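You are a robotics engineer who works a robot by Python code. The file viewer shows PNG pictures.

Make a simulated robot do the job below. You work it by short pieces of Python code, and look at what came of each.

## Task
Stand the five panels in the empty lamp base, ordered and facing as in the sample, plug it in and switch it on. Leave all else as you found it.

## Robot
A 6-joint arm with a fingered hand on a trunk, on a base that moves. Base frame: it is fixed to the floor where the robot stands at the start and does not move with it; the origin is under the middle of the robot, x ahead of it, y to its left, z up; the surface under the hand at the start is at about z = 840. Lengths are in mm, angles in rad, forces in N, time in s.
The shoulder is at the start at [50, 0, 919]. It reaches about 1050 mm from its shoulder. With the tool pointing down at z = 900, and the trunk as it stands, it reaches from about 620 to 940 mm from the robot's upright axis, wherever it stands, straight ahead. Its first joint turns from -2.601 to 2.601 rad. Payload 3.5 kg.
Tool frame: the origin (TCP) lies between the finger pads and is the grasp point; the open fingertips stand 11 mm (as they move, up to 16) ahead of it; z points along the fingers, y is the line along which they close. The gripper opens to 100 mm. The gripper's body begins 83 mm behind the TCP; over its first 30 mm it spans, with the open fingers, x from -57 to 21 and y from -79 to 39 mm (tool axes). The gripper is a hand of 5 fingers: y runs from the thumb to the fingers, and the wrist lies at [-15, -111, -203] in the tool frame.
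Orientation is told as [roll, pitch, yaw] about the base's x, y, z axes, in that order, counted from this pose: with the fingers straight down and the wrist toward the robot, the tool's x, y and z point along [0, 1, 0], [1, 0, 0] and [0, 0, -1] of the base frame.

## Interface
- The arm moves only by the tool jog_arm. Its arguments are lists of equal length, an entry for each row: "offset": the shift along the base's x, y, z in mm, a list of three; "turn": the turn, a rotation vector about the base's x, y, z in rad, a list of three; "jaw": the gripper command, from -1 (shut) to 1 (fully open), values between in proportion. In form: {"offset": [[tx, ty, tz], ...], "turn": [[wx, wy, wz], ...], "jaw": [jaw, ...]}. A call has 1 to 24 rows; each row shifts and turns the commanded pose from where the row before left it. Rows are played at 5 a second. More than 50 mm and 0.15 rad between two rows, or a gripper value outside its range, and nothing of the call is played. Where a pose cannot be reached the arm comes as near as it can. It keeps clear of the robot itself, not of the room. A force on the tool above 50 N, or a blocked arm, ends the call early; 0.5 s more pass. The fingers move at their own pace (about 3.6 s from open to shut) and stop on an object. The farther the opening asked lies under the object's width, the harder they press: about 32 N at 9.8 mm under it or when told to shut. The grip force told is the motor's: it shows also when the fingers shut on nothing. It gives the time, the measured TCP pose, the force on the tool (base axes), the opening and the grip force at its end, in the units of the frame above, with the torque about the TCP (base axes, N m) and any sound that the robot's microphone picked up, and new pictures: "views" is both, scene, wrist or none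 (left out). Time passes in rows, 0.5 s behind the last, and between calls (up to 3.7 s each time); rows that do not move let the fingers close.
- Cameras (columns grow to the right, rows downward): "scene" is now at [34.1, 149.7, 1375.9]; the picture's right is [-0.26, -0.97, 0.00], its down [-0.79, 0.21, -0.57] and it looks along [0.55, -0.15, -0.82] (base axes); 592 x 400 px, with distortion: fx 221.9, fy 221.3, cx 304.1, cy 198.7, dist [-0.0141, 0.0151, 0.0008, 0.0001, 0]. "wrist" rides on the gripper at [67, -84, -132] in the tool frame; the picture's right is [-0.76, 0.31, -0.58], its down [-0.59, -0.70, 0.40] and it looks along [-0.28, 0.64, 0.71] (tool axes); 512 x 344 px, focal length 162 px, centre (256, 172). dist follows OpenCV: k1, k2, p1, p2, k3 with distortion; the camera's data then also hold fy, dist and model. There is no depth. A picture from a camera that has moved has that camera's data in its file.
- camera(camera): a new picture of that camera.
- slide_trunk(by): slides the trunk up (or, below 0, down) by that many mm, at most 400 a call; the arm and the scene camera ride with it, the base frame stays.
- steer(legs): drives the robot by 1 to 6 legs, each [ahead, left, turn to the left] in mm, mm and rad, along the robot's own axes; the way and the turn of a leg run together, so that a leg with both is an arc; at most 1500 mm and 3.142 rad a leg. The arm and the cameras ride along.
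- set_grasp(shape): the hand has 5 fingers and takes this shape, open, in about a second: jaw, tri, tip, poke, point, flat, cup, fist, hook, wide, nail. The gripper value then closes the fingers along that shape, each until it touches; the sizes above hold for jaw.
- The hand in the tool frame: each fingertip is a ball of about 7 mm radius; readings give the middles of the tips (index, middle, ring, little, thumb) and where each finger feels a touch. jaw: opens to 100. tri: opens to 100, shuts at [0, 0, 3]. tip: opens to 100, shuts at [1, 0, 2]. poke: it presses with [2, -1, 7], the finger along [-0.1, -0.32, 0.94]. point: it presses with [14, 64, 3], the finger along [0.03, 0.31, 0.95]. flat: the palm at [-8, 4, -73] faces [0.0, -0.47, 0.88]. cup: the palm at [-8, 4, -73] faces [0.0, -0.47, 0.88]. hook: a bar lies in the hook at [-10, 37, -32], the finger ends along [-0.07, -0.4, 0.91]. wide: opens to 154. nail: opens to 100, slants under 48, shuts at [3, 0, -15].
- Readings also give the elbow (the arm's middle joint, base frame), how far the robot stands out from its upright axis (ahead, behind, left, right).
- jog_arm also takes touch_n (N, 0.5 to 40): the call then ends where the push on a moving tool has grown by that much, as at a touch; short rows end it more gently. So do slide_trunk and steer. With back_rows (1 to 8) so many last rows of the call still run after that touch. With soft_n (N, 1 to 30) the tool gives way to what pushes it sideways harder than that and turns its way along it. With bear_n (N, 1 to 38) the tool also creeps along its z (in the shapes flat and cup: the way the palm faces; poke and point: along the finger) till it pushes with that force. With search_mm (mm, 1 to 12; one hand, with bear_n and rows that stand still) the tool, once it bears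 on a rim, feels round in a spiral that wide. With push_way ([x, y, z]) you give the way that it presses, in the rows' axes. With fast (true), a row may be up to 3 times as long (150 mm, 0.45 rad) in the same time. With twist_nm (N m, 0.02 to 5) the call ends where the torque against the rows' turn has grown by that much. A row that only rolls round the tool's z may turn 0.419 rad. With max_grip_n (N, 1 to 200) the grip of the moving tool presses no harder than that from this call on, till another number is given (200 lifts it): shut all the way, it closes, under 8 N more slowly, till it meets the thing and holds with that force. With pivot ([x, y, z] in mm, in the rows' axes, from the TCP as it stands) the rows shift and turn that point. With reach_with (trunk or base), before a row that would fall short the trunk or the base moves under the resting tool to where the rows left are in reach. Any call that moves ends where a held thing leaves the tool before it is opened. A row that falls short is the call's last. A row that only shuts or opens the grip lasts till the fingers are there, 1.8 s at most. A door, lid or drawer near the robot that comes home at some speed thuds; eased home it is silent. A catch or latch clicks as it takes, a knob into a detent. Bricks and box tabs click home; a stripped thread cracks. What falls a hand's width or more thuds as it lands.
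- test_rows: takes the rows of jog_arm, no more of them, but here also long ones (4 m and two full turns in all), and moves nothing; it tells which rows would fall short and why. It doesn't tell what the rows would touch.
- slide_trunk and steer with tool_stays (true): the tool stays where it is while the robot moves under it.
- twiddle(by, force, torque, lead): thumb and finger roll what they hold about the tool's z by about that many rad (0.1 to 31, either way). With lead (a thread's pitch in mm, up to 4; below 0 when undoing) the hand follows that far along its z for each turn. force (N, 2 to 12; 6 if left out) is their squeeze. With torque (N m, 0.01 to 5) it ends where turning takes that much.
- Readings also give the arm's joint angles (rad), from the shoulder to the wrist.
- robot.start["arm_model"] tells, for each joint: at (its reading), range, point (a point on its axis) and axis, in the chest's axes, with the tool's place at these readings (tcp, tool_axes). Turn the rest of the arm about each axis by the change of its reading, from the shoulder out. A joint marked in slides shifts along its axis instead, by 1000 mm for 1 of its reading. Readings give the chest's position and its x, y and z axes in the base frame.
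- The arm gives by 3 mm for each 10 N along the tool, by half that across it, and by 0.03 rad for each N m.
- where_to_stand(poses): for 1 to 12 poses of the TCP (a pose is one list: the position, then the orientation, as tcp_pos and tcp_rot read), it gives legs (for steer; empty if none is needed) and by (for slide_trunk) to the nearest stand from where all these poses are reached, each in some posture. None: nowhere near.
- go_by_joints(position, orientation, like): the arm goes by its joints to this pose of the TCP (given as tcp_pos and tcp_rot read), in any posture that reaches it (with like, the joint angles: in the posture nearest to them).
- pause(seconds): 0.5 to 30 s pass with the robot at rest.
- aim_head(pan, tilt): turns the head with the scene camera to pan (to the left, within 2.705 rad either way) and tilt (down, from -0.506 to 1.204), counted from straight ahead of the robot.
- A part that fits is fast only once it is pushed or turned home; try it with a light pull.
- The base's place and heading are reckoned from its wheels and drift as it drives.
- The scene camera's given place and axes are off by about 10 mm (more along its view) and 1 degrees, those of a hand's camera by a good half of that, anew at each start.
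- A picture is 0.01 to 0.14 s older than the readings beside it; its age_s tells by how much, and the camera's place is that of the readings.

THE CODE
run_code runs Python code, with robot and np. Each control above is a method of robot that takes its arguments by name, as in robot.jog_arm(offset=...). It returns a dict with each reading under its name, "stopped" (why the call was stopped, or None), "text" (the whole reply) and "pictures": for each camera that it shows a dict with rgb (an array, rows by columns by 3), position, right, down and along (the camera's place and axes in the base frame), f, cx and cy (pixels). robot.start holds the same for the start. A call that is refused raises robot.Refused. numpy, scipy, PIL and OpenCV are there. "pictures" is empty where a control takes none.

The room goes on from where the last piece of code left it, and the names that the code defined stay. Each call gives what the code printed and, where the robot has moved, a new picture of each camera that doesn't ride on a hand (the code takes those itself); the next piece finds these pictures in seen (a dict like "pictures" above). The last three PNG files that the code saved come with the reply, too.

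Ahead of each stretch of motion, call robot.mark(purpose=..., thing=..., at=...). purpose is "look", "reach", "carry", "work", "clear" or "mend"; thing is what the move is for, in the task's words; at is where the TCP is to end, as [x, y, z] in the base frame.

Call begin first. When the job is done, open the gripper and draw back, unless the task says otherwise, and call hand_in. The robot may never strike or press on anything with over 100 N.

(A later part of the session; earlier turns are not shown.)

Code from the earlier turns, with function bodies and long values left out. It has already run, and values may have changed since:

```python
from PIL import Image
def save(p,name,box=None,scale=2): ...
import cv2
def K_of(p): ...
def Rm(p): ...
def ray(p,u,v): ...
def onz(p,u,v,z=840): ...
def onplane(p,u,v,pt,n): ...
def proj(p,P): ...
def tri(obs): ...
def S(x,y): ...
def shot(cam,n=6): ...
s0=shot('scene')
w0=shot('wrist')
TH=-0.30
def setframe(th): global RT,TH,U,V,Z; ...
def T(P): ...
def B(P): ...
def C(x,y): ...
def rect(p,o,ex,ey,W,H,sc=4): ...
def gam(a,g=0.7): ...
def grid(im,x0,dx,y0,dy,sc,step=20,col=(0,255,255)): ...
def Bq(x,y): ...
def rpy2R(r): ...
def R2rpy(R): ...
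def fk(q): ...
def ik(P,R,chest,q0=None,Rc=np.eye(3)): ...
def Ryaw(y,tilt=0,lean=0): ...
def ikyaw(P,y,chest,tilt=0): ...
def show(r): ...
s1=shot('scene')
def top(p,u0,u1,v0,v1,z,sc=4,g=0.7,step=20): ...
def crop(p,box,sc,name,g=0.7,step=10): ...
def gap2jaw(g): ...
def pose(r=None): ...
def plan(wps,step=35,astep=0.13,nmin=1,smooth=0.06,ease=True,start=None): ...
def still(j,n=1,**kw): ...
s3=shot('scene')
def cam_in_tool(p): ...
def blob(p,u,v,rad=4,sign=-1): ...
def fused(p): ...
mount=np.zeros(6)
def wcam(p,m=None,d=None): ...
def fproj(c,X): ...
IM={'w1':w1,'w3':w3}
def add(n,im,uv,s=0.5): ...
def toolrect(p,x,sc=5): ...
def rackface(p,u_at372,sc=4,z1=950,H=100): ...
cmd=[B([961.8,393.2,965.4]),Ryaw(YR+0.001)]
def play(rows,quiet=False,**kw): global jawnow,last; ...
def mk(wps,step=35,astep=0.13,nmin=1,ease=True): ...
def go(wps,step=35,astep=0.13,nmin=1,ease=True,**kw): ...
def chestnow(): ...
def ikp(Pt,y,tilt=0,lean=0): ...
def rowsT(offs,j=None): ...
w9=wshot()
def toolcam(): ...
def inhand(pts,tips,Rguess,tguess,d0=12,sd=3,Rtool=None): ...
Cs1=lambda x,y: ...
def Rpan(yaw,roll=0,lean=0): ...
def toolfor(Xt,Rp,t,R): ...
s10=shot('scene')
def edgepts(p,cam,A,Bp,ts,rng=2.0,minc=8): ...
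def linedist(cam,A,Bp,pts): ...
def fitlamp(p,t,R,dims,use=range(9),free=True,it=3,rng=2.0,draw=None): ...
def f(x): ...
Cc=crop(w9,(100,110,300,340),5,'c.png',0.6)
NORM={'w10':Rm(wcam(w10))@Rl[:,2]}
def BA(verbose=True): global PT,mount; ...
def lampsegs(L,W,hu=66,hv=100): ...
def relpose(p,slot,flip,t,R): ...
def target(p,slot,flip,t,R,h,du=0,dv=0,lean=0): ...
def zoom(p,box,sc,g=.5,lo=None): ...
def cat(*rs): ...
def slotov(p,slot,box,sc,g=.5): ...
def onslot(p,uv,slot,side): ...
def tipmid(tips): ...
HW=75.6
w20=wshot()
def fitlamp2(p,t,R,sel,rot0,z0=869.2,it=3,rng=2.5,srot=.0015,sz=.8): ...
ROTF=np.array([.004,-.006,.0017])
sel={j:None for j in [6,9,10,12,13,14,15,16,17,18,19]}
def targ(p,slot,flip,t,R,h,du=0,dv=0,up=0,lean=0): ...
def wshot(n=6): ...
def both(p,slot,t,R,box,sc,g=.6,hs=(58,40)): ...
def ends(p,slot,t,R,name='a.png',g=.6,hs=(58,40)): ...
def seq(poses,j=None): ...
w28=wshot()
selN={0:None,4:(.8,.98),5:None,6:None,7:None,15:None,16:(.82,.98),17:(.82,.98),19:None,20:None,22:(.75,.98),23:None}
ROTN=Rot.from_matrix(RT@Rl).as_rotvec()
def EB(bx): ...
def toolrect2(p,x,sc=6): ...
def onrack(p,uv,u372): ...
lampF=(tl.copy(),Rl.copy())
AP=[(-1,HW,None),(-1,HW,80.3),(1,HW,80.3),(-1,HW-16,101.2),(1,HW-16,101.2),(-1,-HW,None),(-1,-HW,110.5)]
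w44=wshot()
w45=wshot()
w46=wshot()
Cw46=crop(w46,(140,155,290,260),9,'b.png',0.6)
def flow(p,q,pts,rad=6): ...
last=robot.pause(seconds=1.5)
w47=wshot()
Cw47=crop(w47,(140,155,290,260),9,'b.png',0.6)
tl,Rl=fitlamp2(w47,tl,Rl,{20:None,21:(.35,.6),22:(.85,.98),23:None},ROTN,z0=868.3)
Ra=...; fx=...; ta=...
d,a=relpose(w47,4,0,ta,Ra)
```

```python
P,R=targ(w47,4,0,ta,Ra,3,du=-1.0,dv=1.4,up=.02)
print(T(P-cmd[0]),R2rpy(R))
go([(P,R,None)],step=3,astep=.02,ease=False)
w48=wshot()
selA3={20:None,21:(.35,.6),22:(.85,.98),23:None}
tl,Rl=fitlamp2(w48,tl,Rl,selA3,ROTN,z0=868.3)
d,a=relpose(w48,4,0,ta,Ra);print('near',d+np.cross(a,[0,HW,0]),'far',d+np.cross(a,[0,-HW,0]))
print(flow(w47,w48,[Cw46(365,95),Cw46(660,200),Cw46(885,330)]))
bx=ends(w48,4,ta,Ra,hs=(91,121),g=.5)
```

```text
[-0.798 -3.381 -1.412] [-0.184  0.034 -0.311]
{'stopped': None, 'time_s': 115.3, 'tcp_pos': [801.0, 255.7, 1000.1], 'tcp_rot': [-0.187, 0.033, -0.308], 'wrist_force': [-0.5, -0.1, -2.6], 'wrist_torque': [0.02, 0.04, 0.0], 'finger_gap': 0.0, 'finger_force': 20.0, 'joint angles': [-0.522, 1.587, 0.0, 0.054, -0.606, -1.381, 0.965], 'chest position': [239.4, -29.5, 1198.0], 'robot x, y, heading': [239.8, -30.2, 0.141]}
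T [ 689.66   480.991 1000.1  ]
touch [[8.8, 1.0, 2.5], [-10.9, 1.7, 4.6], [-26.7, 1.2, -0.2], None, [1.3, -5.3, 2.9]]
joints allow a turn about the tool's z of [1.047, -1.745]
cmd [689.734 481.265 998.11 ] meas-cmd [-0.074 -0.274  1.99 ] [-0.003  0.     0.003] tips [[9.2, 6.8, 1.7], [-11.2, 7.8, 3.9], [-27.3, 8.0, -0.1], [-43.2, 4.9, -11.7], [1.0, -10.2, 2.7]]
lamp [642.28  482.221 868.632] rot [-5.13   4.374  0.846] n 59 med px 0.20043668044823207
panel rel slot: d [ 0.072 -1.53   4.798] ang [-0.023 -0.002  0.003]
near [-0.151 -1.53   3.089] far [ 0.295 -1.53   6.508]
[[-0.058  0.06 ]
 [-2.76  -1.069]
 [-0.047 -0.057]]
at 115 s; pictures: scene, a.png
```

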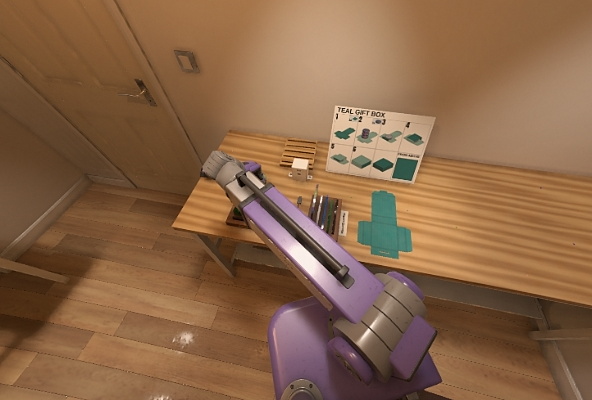

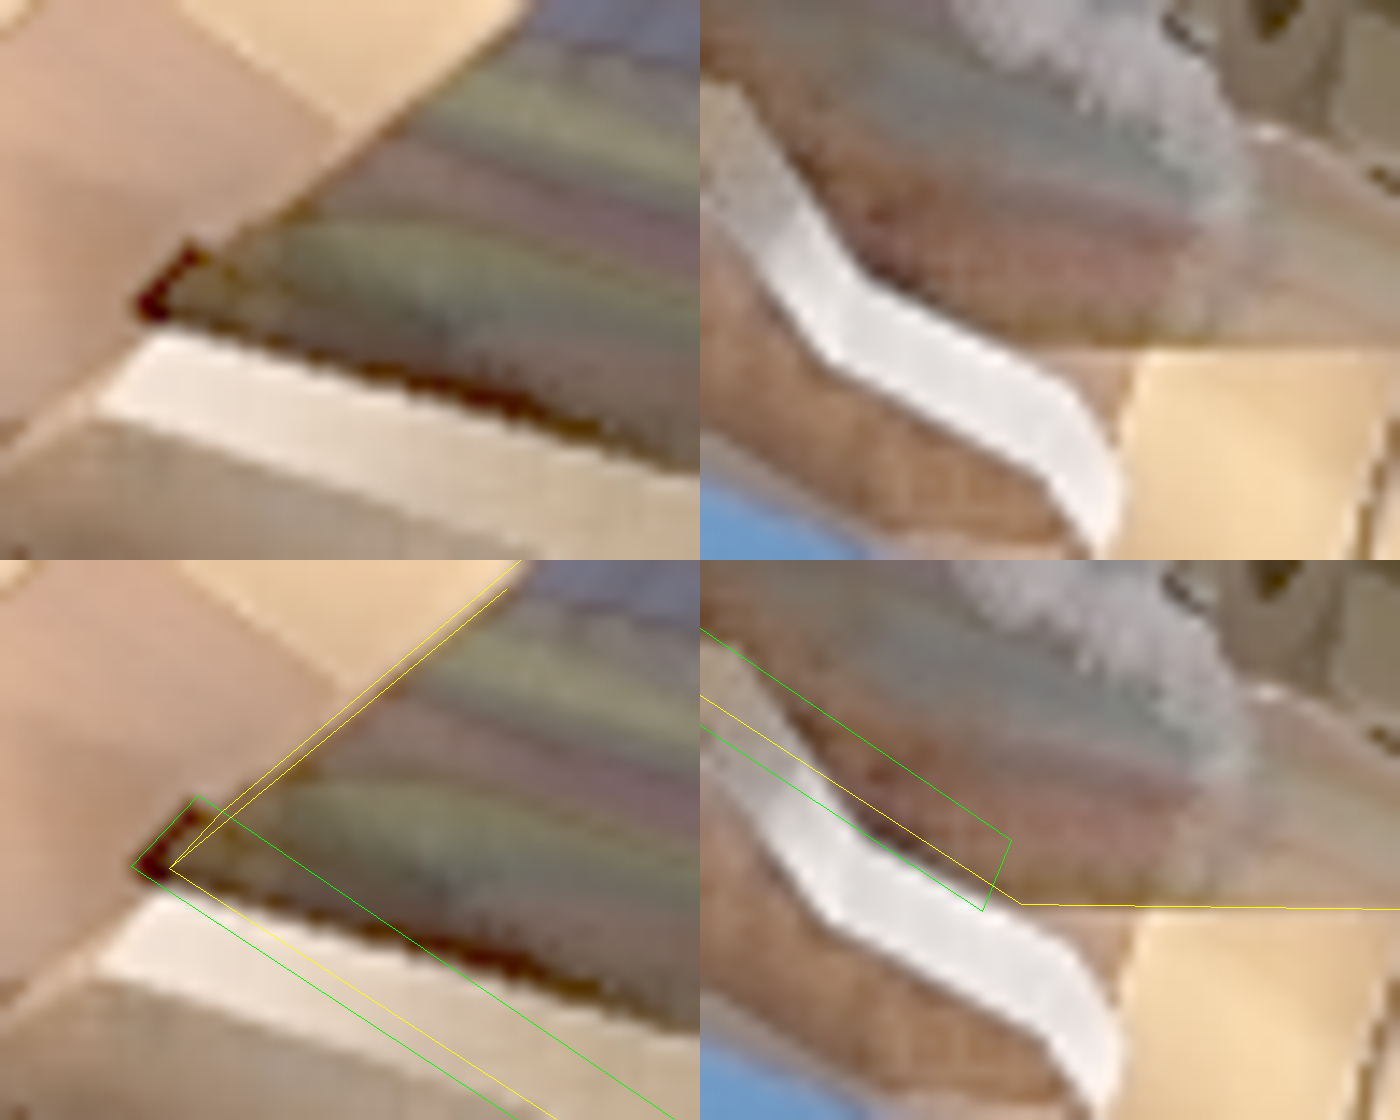

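```python
rows=seq([targ(w48,4,0,ta,Ra,h,du=-0.55,dv=dv,up=up) for h,dv,up in [(1.2,1.7,.023),(-1.0,1.5,.023),(-2.2,-0.2,.023),(-3.8,-0.5,.014),(-6.3,0.2,0.003),(-8.8,0.5,0)]])
play(rows,touch_n=4)
w49=wshot()
tl,Rl=fitlamp2(w49,tl,Rl,selA3,ROTN,z0=868.3)
d,a=relpose(w49,4,0,ta,Ra);print('near',d+np.cross(a,[0,HW,0]),'far',d+np.cross(a,[0,-HW,0]))
print(flow(w48,w49,[Cw46(365,95),Cw46(660,200),Cw46(885,330)]))
bx=ends(w49,4,ta,Ra,hs=(91,121),g=.5)
Cw49=crop(w49,(140,155,290,260),9,'b.png',0.6)
```

```text
{'stopped': None, 'time_s': 117.0, 'tcp_pos': [798.5, 254.0, 986.4], 'tcp_rot': [-0.167, 0.037, -0.312], 'wrist_force': [0.7, 1.1, 0.7], 'wrist_torque': [0.04, 0.02, -0.01], 'finger_gap': 0.0, 'finger_force': 20.1, 'joint angles': [-0.515, 1.564, 0.0, 0.049, -0.595, -1.351, 0.986], 'chest position': [239.3, -29.3, 1198.1], 'robot x, y, heading': [239.8, -30.2, 0.141]}
T [687.774 478.628 986.4  ]
touch [[8.4, 2.1, 1.8], [-10.9, 2.5, 4.2], [-26.8, 2.9, -0.8], None, [1.4, -4.8, 3.2]]
joints allow a turn about the tool's z of [1.047, -1.92]
cmd [689.328 479.363 984.462] meas-cmd [-1.554 -0.735  1.938] [-0.005  0.002  0.001] tips [[9.2, 6.8, 1.7], [-11.2, 7.8, 3.9], [-27.3, 8.0, -0.1], [-42.0, 4.1, -12.5], [1.0, -10.2, 2.7]]
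lamp [642.094 482.334 867.414] rot [-4.315  4.211  1.592] n 58 med px 0.10527654127126329
panel rel slot: d [-1.115 -1.35  -7.783] ang [-0.004  0.002 -0.004]
near [-0.839 -1.35  -8.064] far [-1.392 -1.35  -7.502]
[[-0.161 -0.148]
 [-0.357  0.263]
 [ 0.345  0.36 ]]
at 117 s; pictures: scene, a.png, b.png
```

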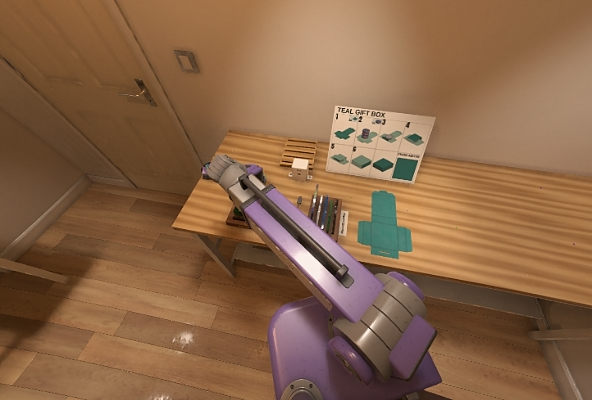

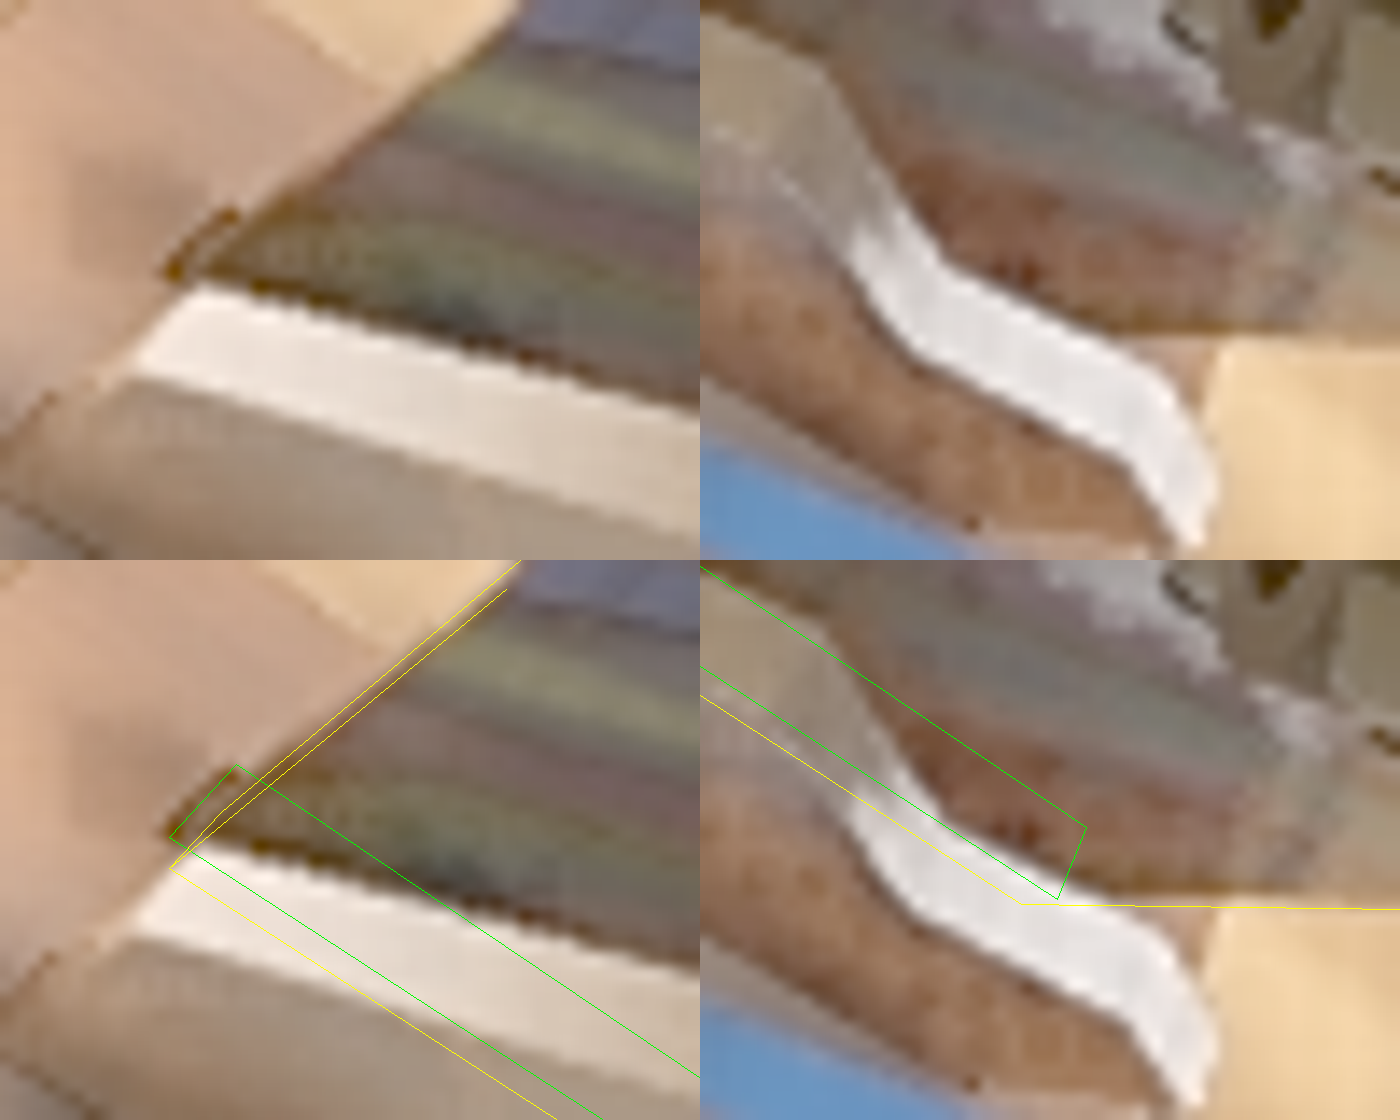

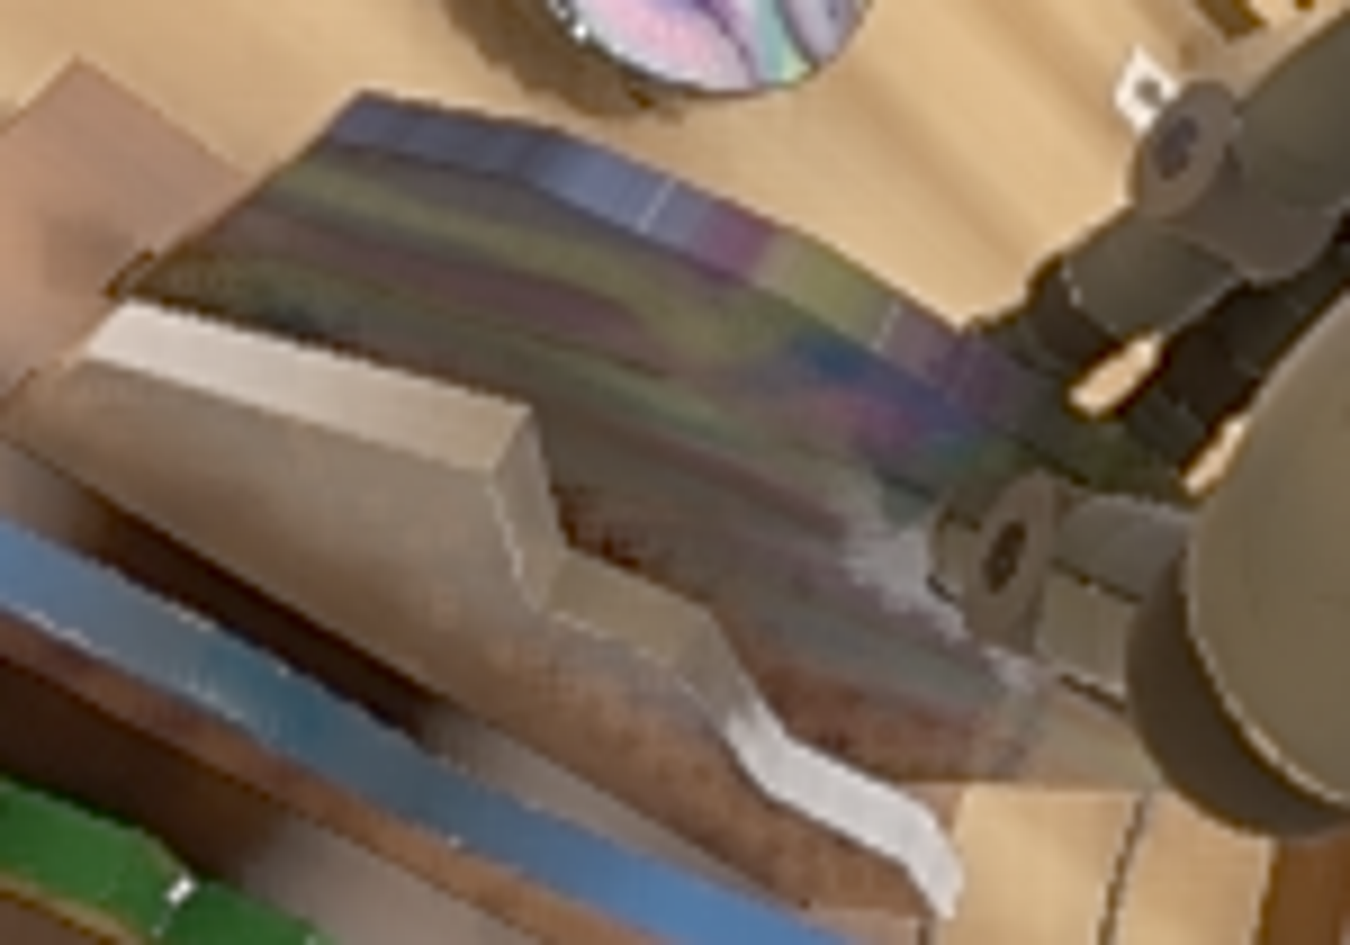

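```python
lampN=(tl.copy(),Rl.copy())
robot.mark(purpose='clear',thing='sky panel',at=list(cmd[0]+[0,0,45]))
still(gap2jaw(22),1,quiet=True);print(last['finger_gap'],last.get('touch'))
w50=wshot()
print(flow(w49,w50,[Cw46(365,95),Cw46(660,200),Cw46(885,330)]))
def near(p,Xt,rad,sc,g=.7):
    q=wcam(p) if 'r' in p else p
    uv=proj(q,B(Xt))[0].round().astype(int);H,W=p['rgb'].shape[:2]
    x0=int(np.clip(uv[0]-rad,0,W-2*rad));y0=int(np.clip(uv[1]-rad,0,H-2*rad));print(uv,(x0,y0));return zoom(p,(x0,y0,x0+2*rad,y0+2*rad),sc,g)
Image.fromarray(np.vstack([np.hstack([near(p,(755,312,845),18,13) for p in (w44,s1,s0)]),np.hstack([near(p,(868,340,885),18,13) for p in (w9,w0,s1)])])).save('a.png')
Image.fromarray(np.hstack([top(wcam(w44),700,800,280,350,847,7,step=10),top(s1,700,800,280,350,847,7,step=10)])).save('b.png')
save(dict(rgb=gam(w50['rgb'])),'c.png',None,2.5)
```

```text
20.3 None
[[-0.408 -1.063]
 [-0.267 -1.048]
 [-0.111 -1.007]]
[256 255] (238, 237)
[300 152] (282, 134)
[272 116] (254, 98)
[216 327] (198, 308)
[157  88] (139, 70)
[298 121] (280, 103)
at 119 s; pictures: scene, a.png, b.png, c.png
```

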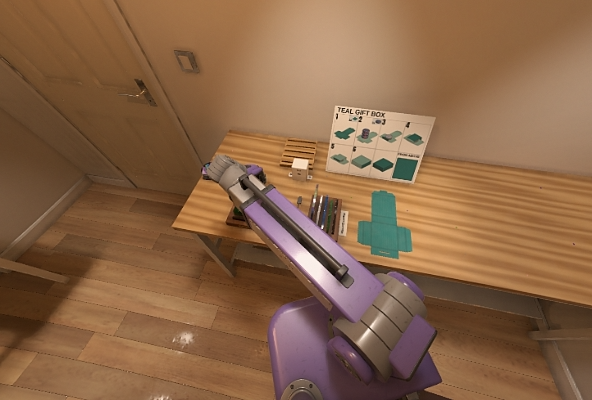

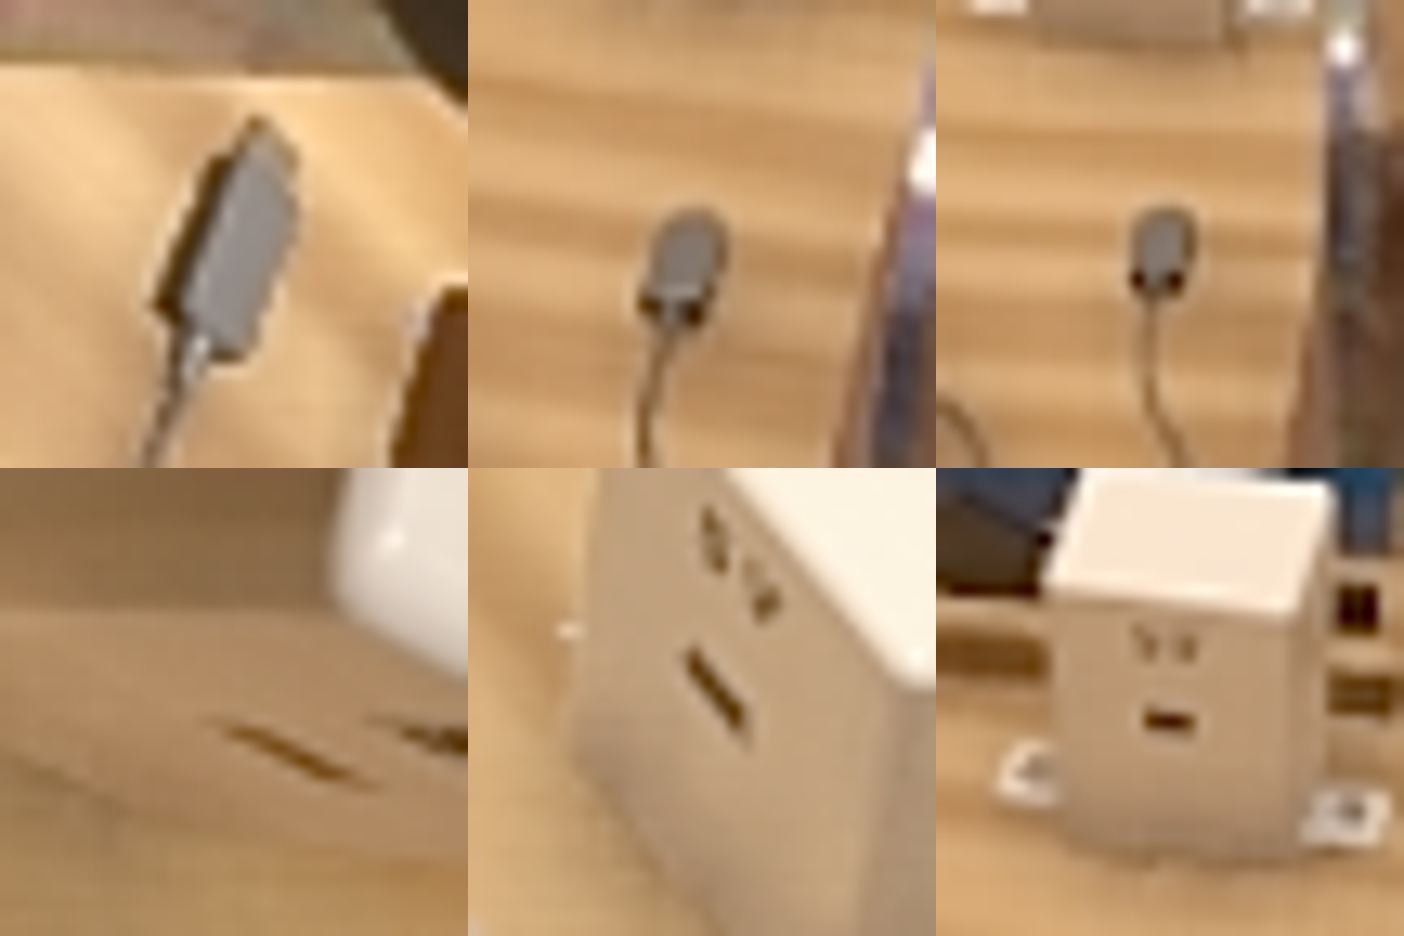

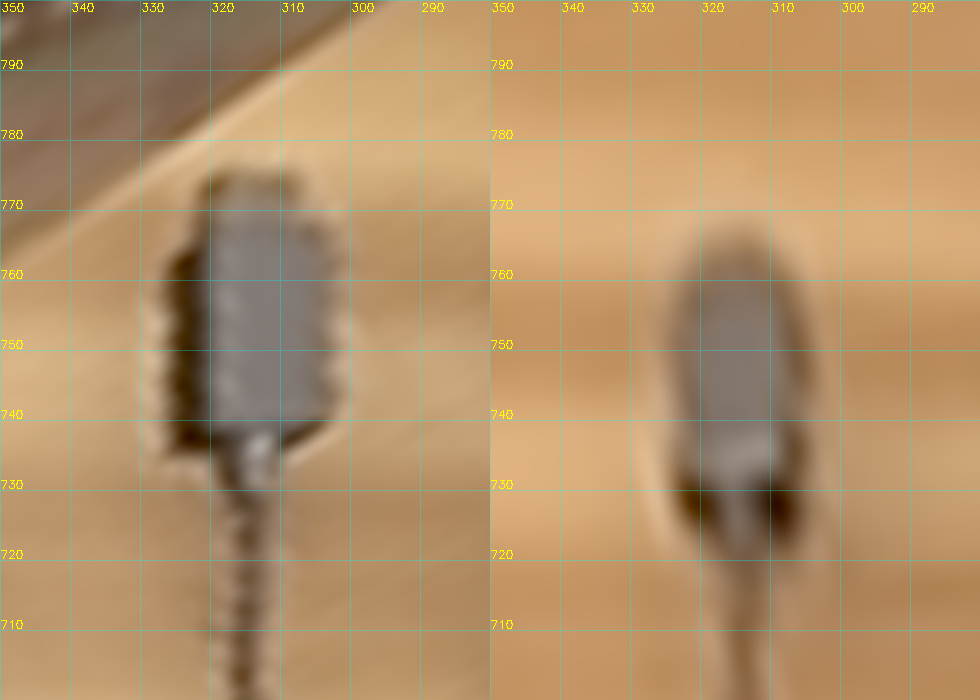

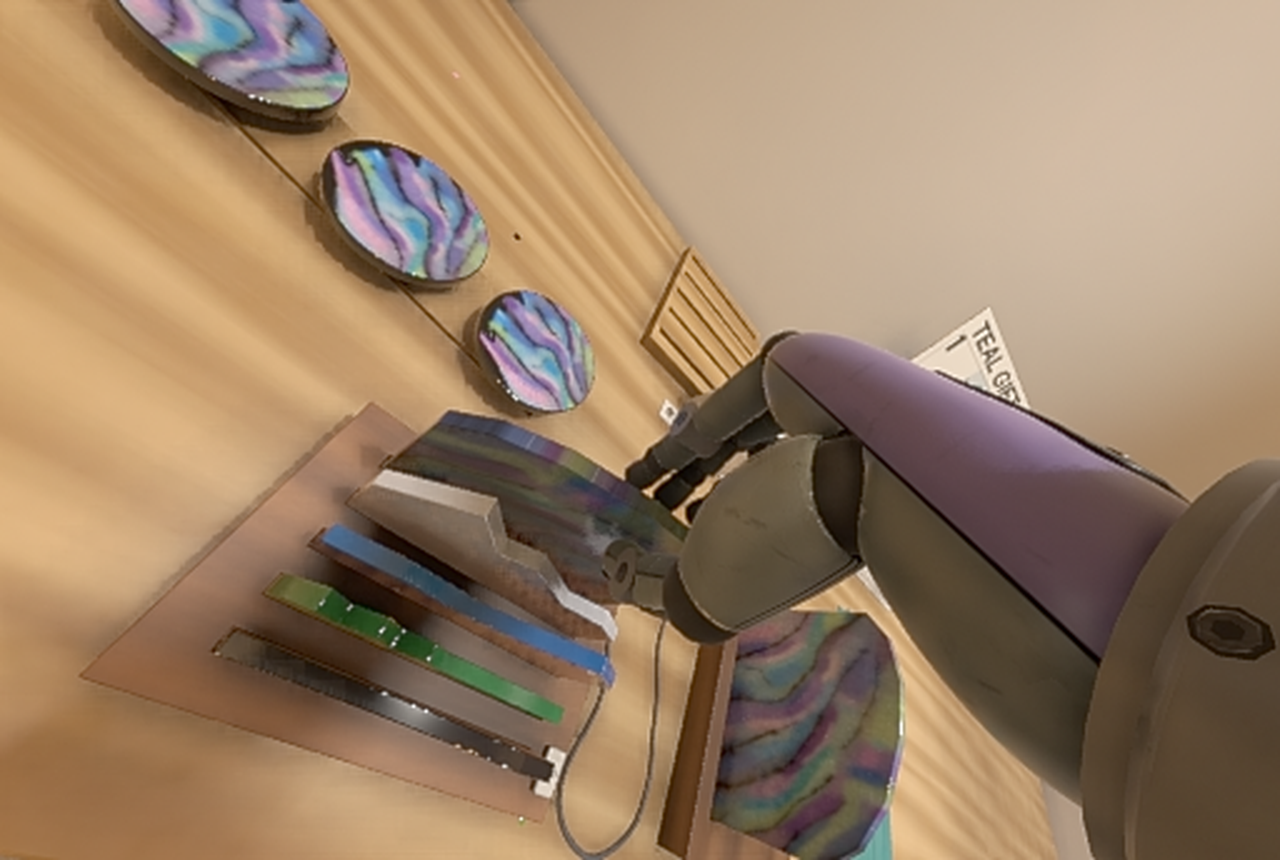

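```python
tc=toolcam();Wc=np.array([-15,-111,-203.]);ax=np.array([0,.6028,.7979])
def rayaxis(u,v):
    r=ray(tc,u,v);o=tc['position'];A=np.array([r,-ax]).T;s=np.linalg.lstsq(A,Wc-o,rcond=None)[0];return round(s[0]),round(s[1]),round(float(np.linalg.norm(o+r*s[0]-Wc-ax*s[1])),1),(o+r*s[0]).round()
for q in [(1083,850),(1085,740),(1130,570),(1200,490),(1260,460),(1080,800),(960,705),(880,600),(900,360),(1050,430)]: print(q,rayaxis(q[0]/2.5,q[1]/2.5))
for p,uv in [(w9,(198+292/13-.5,308+(755-468)/13-.5)),(w0,(139+(715-468)/13-.5,70+(688-468)/13-.5))]: print([T(onplane(wcam(p),*uv,B([u,0,0]),U)) for u in (866,868)])
print(T(onz(wcam(w9),*Cc(383,1047),840.8)),T(onz(wcam(w9),*Cc(560,1135),840.8)))
s50=shot('scene')
Image.fromarray(np.hstack([zoom(s10,(225,135,305,235),8,.7),zoom(s3,(250,100,330,200),8,.7)])).save('a.png')
```

```text
(1083, 850) (87, 99, 26.5, array([ -14.,  -72., -108.]))
(1085, 740) (91, 104, 15.1, array([ -16.,  -60., -111.]))
(1130, 570) (93, 106, 9.1, array([ -12.,  -40., -123.]))
(1200, 490) (89, 101, 21.7, array([  -4.,  -35., -134.]))
(1260, 460) (86, 97, 26.2, array([  -1.,  -35., -139.]))
(1080, 800) (89, 101, 21.9, array([ -15.,  -67., -109.]))
(960, 705) (95, 117, 21.1, array([-15., -58., -97.]))
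(880, 600) (108, 138, 12.9, array([-16., -38., -85.]))
(900, 360) (102, 140, 40.3, array([  12.,   -3., -109.]))
(1050, 430) (93, 117, 27.7, array([   0.,  -22., -124.]))
[array([866.   , 341.582, 893.64 ]), array([868.   , 332.548, 883.578])]
[array([866.   , 336.977, 894.259]), array([868.   , 339.136, 891.678])]
[867.504 364.81  840.8  ] [866.948 305.332 840.8  ]
at 119 s; pictures: a.png
```

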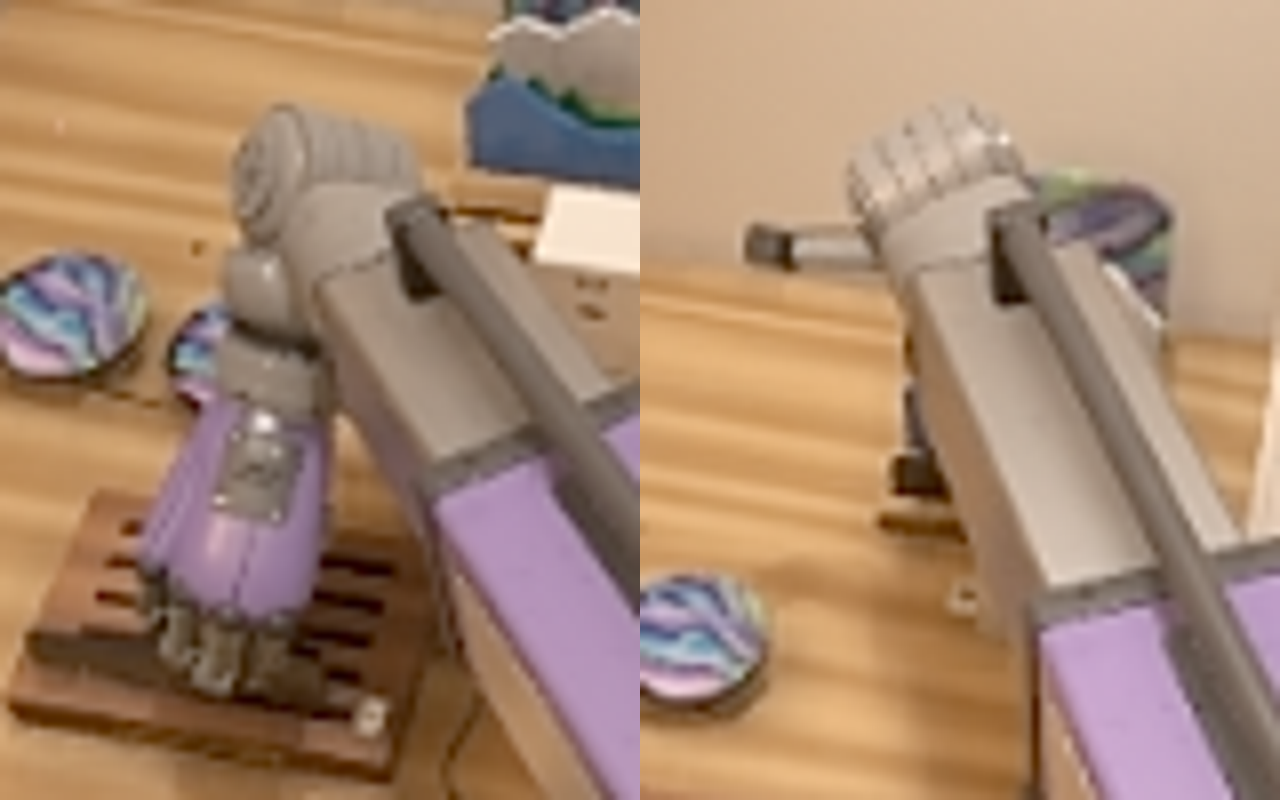

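```python
cmd[0]=cmd[0]+B([-0.7,-0.5,1.2]);p0=T(cmd[0])
robot.mark(purpose='reach',thing='plug',at=list(B([741,315,836])))
YP=TH-np.pi/2-0.15
Rp_=Ryaw(YP,-0.03,0)
wps=[(B(p0+[0,0,46]),None,None),(B([755,420,1030]),Ryaw(TH-0.8,-.08),None),(B([772,330,955]),Rp_,None)]
rows=mk(wps,astep=0.14);print(len(rows['jaw']),T(np.array(rows['offset'][:3])),robot.test_rows(**rows)['text'])
play(rows)
last=robot.set_grasp(shape='nail');jawnow=1.0;print(last['text'])
w51=wshot()
save(dict(rgb=gam(w51['rgb'])),'c.png',None,2.5)
```

```text
15 [[ 0.013 -0.011 17.041]
 [ 2.651 -2.351 26.172]
 [10.524 -9.333  2.455]] every row is in reach
fingertips at the last pose, as now bent (base frame): [[833.0, 68.0, 950.0], [818.0, 75.0, 951.0], [803.0, 82.0, 955.0], [788.0, 87.0, 967.0], [844.0, 104.0, 951.0]]
{'stopped': None, 'time_s': 122.1, 'tcp_pos': [835.0, 84.7, 954.6], 'tcp_rot': [-0.029, -0.008, -2.026], 'wrist_force': [-0.6, 0.0, 0.3], 'wrist_torque': [0.0, 0.01, 0.0], 'finger_gap': 20.2, 'finger_force': 0.1, 'joint angles': [-0.201, 1.506, 0.0, 0.145, -0.457, -1.981, 2.281], 'chest position': [239.6, -29.9, 1198.0], 'robot x, y, heading': [239.7, -30.2, 0.141]}
T [772.675 327.676 954.6  ]
joints allow a turn about the tool's z of [0.0, -1.222]
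cmd [772. 330. 955.] meas-cmd [ 0.675 -2.324 -0.4  ] [-0.008  0.003 -0.005] tips [[5.5, 18.0, 5.0], [-11.3, 17.9, 4.0], [-26.7, 18.8, 0.0], [-43.9, 19.9, -11.0], [0.3, -19.0, 2.6]]
time_s: 123.0
tcp_pos: [835.0, 84.6, 954.7]
tcp_rot: [-0.03, -0.008, -2.024]
wrist_force: [0.1, -0.6, -0.9]
wrist_torque: [0.0, 0.04, -0.02]
finger_gap: 99.1
finger_force: 0.0
shape: nail
fingertips: [[0.9, 54.7, -0.5], [-8.8, -10.2, -26.8], [-23.4, -14.9, -36.6], [-34.6, -13.8, -41.4], [-0.1, -57.0, 1.9]]
joint angles: [-0.201, 1.506, 0.0, 0.145, -0.459, -1.981, 2.279]
elbow: [781.3, 155.6, 1163.2]
trunk travel left (down, up): [-693.0, 17.0]
robot x, y, heading: [239.8, -30.2, 0.141]
stands out: [743.0, 351.0, 310.0, 310.0]
chest position: [239.7, -29.9, 1198.0]
chest axes: [[0.9893, 0.1458, -0.0008], [-0.1458, 0.9893, -0.0009], [0.0007, 0.001, 1.0]]
head pan, tilt: [-0.258, 0.962]
at 123 s; pictures: scene, c.png
```

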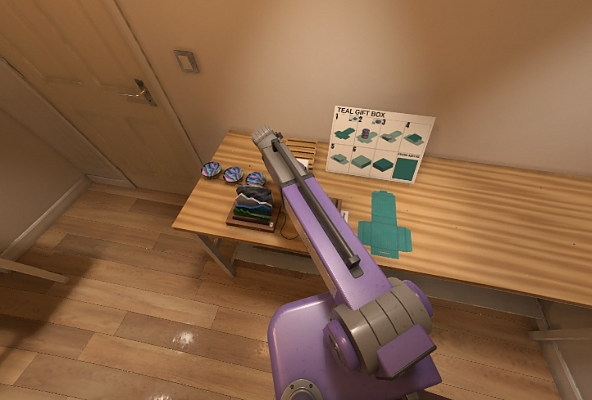

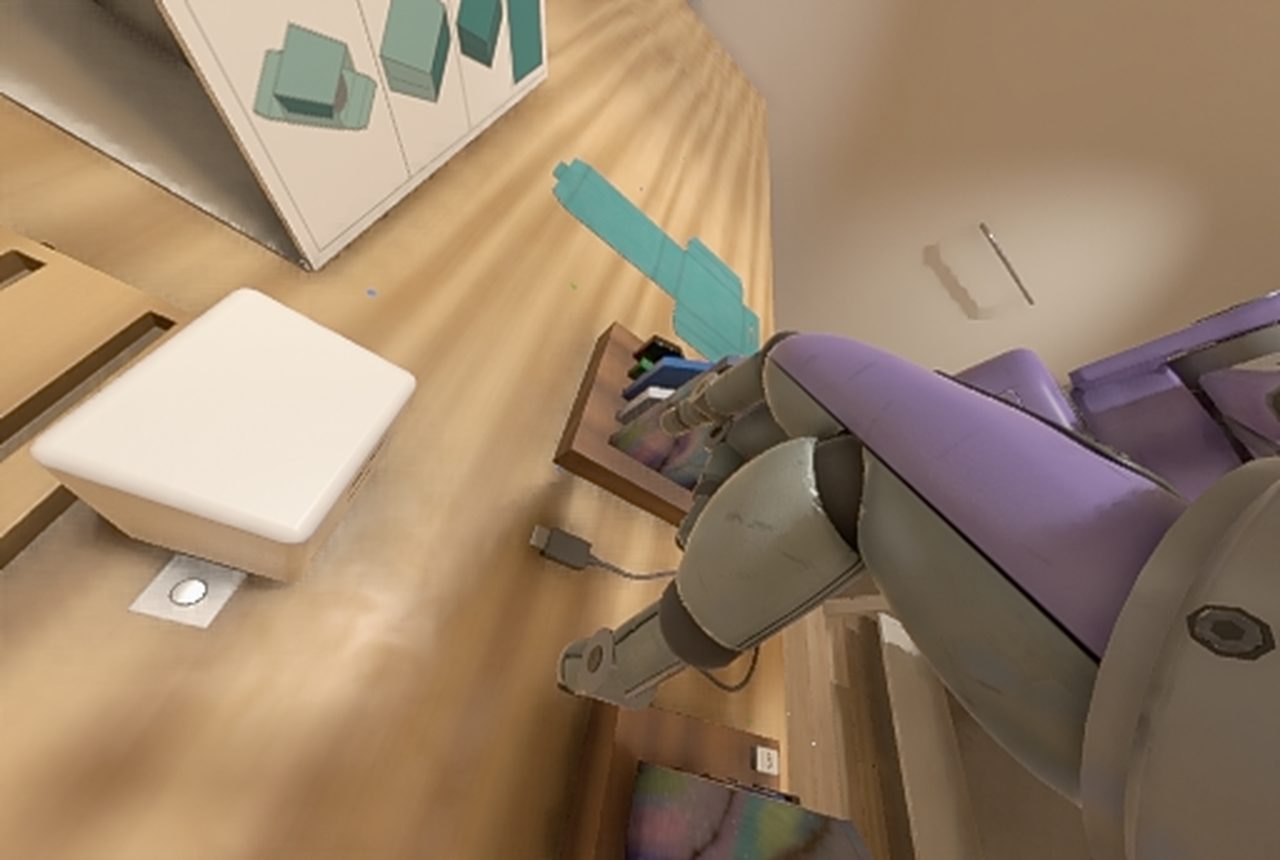

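```python
Cw51=crop(w51,(205,203,245,235),24,'a.png',0.6)
Image.fromarray(np.hstack([top(wcam(w51),715,790,290,340,z,9,step=10,g=.6) for z in (841,849)])).save('b.png')
c=wcam(w51)
for n in ['tab_bl','tab_fl','T_blue','card']: print(n,((fproj(c,PT[n])[0]+.5)*2.5).round(1))
```

```text
tab_bl [135.1 611.2]
tab_fl [212. 631.]
T_blue [376.6 295.5]
card [320.1 270.9]
at 123 s; pictures: a.png, b.png
```

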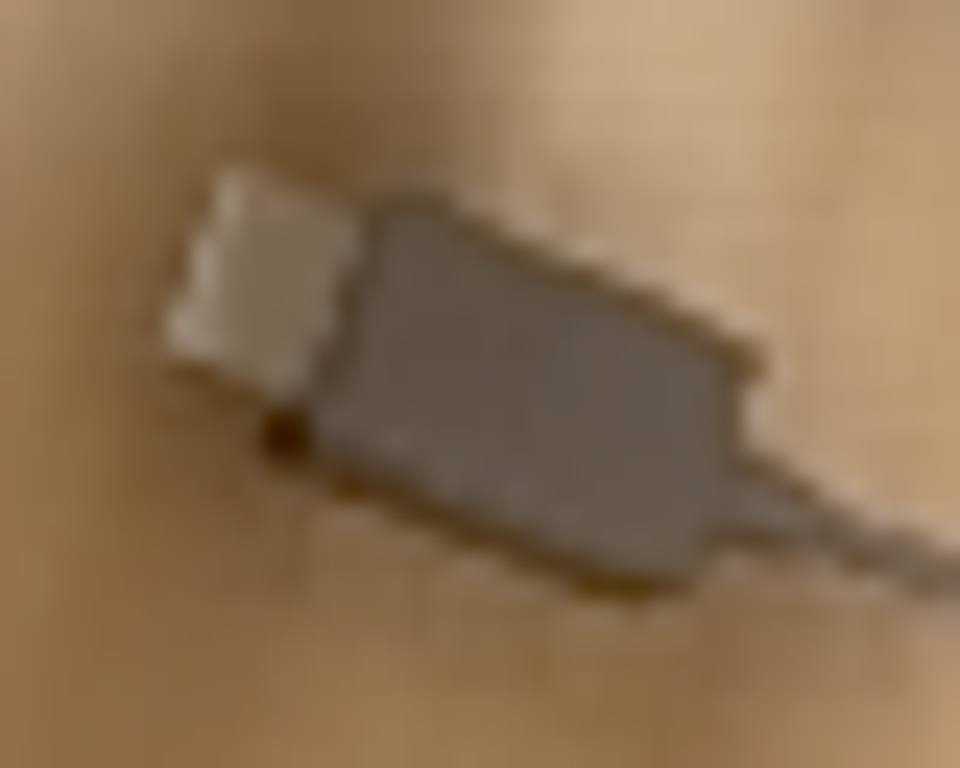

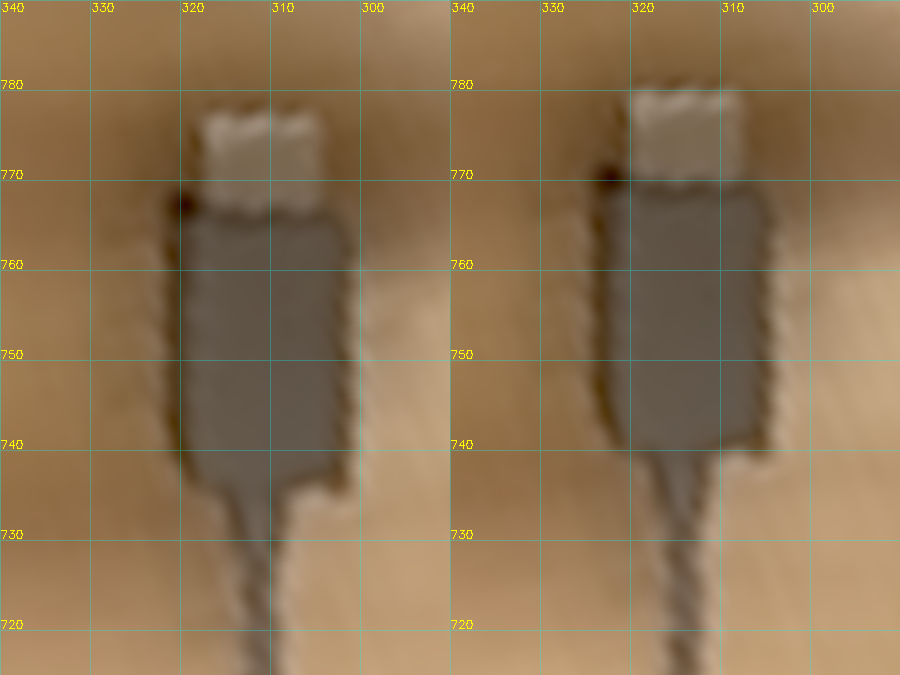

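```python
def refcorner(p,uv,r=3):
    g=np.asarray(p['rgb'],np.float32).mean(2);q=np.array([[uv]],np.float32)
    return cv2.cornerSubPix(g,q,(r,r),(-1,-1),(3,30,.01))[0,0]
Ca=crop(w51,(40,215,110,260),10,'a.png',0.7)
Cb=crop(w51,(100,90,170,135),10,'b.png',0.7)
a=Image.open('a.png');b=Image.open('b.png');im=Image.new('RGB',(1400,450));im.paste(a,(0,0));im.paste(b,(700,0));im.save('a.png')
import os;os.remove('b.png')
for nm,p in dict(w44=w44,w50=w50,w28=w28).items():
    uv=fproj(wcam(p),PT['T_speck'])[0];print(nm,uv,blob(p,*uv,4))
```

```text
w44 [208.694 129.221] (np.float64(207.69123759436764), np.float64(129.0120875392315))
w50 [207.137  95.01 ] (np.float64(206.3324721780604), np.float64(94.26702437731849))
w28 [249.063 119.574] (np.float64(248.18079983780223), np.float64(119.43692026965381))
at 123 s; pictures: a.png
```

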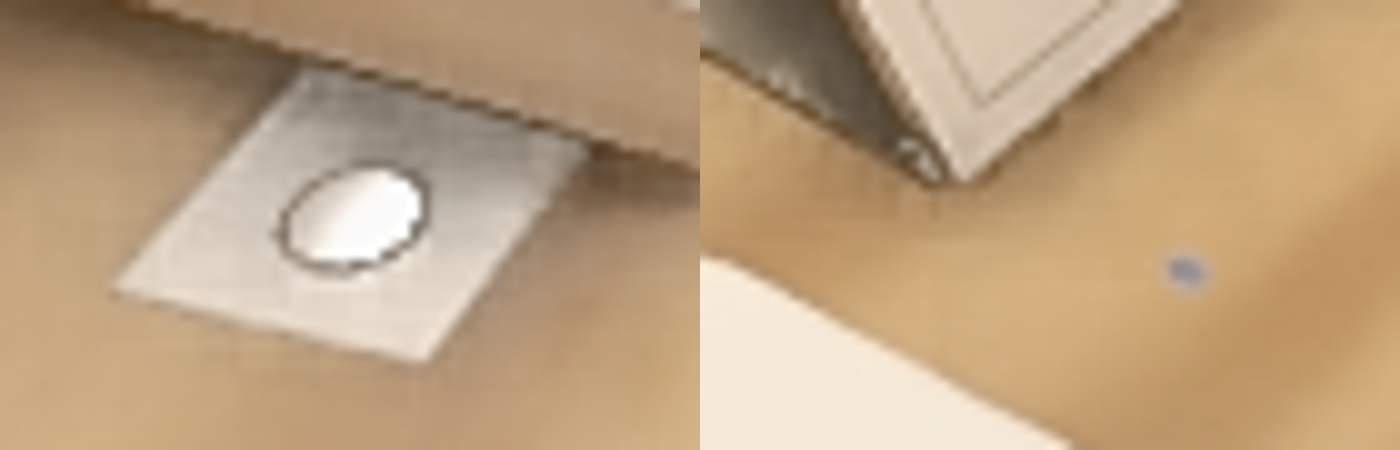

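```python
t28,R28=fitlamp2(w28,*lampN,selN,ROTN,z0=868.3,srot=.004,sz=2)
t20,R20=fitlamp2(w20,*lampF,sel,ROTF,z0=868.3,srot=.002,sz=2)
IM.update(w51=w51,w28=w28,w20=w20,w44=w44,w50=w50)
for nm,p,t,R in (('w28',w28,t28,R28),('w20',w20,t20,R20)):
    NORM[nm]=Rm(wcam(p))@R[:,2]
    for k,q in enumerate([(0,70,0),(0,-70,0)]): add('lamp%d'%k,nm,fproj(wcam(p),t+R@q)[0],.7)
add('tab_bl','w51',Ca(107,292));add('tab_fl','w51',Ca(428,364));add('T_blue','w51',Cb(1186-700,271),.3);add('card','w51',Cb(964-700,185))
for nm in ('w44','w50','w28'): add('T_speck',nm,blob(IM[nm],*fproj(wcam(IM[nm]),PT['T_speck'])[0],4),.3)
mount_old=mount.copy()
BA()
Image.fromarray(np.hstack([top(wcam(p),715,790,290,340,z,9,step=10,g=.6) for p,z in ((w51,841),(w51,849),(w44,849))])).save('b.png')
```

```text
lamp [644.027 481.826 867.499] rot [-5.047  4.491  0.521] n 129 med px 0.09804296911268587
lamp [643.857 482.023 868.315] rot [ 3.857 -5.533  1.948] n 163 med px 0.09846885085881805
mount [1.24  0.391 1.262] [ -5.192 -11.235  -5.32 ] sd [0.541 0.495 0.993] [1.583 1.736 1.654] cost 79.9118100442956 114
rack_fl [943.1 452.2 857. ] [0.5 0.5 1. ] [0.6, 0.2, 0.4, 0.4, 0.1, 0.3]
k_lb [959.6 444.9 857.7] [0.5 0.5 1. ] [0.4, 0.2, 0.3, 0.3, 0.1]
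k_lt [959.5 444.3 883.5] [0.5 0.6 1. ] [0.4, 0.2, 0.4, 0.3, 0.1]
k_rb [964.1 294.8 857.3] [0.6 0.8 1.2] [0.2, 0.3]
b_lb [999.6 445.9 857.7] [0.7 0.6 1.1] [0.2, 0.2, 0.3, 0.4]
b_lt [1000.1  445.8  904.8] [0.7 0.6 1.2] [0.1, 0.2, 0.2]
b_pk [1000.4  419.   928.4] [0.7 0.6 1.3] [0.1, 0.1]
g_t1 [1040.4  434.9  910.6] [0.7 0.6 1. ] [0.1, 0.2, 0.0, 0.1, 0.2, 0.1]
g_t2 [1040.8  410.9  904.6] [1.  0.7 1.4] [0.3, 0.2]
g_t3 [1040.7  387.6  898.9] [0.9 0.7 1.4] [0.1, 0.1]
w_lt [1079.1  449.   895.7] [1.  0.7 1.3] [0.3, 0.1, 0.1, 0.1]
w_p1 [1080.2  425.9  912. ] [1.  0.8 1.2] [0.5, 0.1, 0.5, 0.2]
w_v1 [1080.9  404.2  903.5] [0.9 0.8 1.1] [0.3, 0.6, 0.4, 0.4, 0.6]
a_lt [1120.1  450.9  940. ] [1.5 0.9 1.4] [1.2, 0.4, 0.3]
card [951.4 222.  844.5] [0.6 1.  1.5] [0.3, 0.3, 0.4]
T_speck [916.9 600.6 839.9] [0.5 0.7 1.1] [0.3, 0.1, 0.1, 0.1, 0.1, 0.1]
T_blue [925.6 212.2 840.2] [0.6 0.8 1.3] [0.4, 0.3, 0.2]
sock_bl [925.9 372.5 926. ] [1.  1.1 2.2] [0.4, 0.3]
sock_br [926.3 304.6 927.1] [1.  1.3 2.1] [0.0, 0.0]
sock_fl [869.6 371.9 925.5] [0.7 0.9 1.9] [0.1, 0.1]
tab_bl [910.  395.3 841.9] [0.4 0.6 1.2] [0.4, 0.4, 0.4, 0.1, 0.4, 0.1]
tab_fl [886.6 395.1 841.7] [0.4 0.5 1.2] [0.2, 0.0, 0.2, 0.3, 0.3]
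lamp0 [643.7 551.8 868.8] [0.7 0.8 1.4] [0.0, 0.0]
lamp1 [643.7 412.7 868.7] [0.7 0.8 1.4] [0.0, 0.0]
at 123 s; pictures: b.png
```

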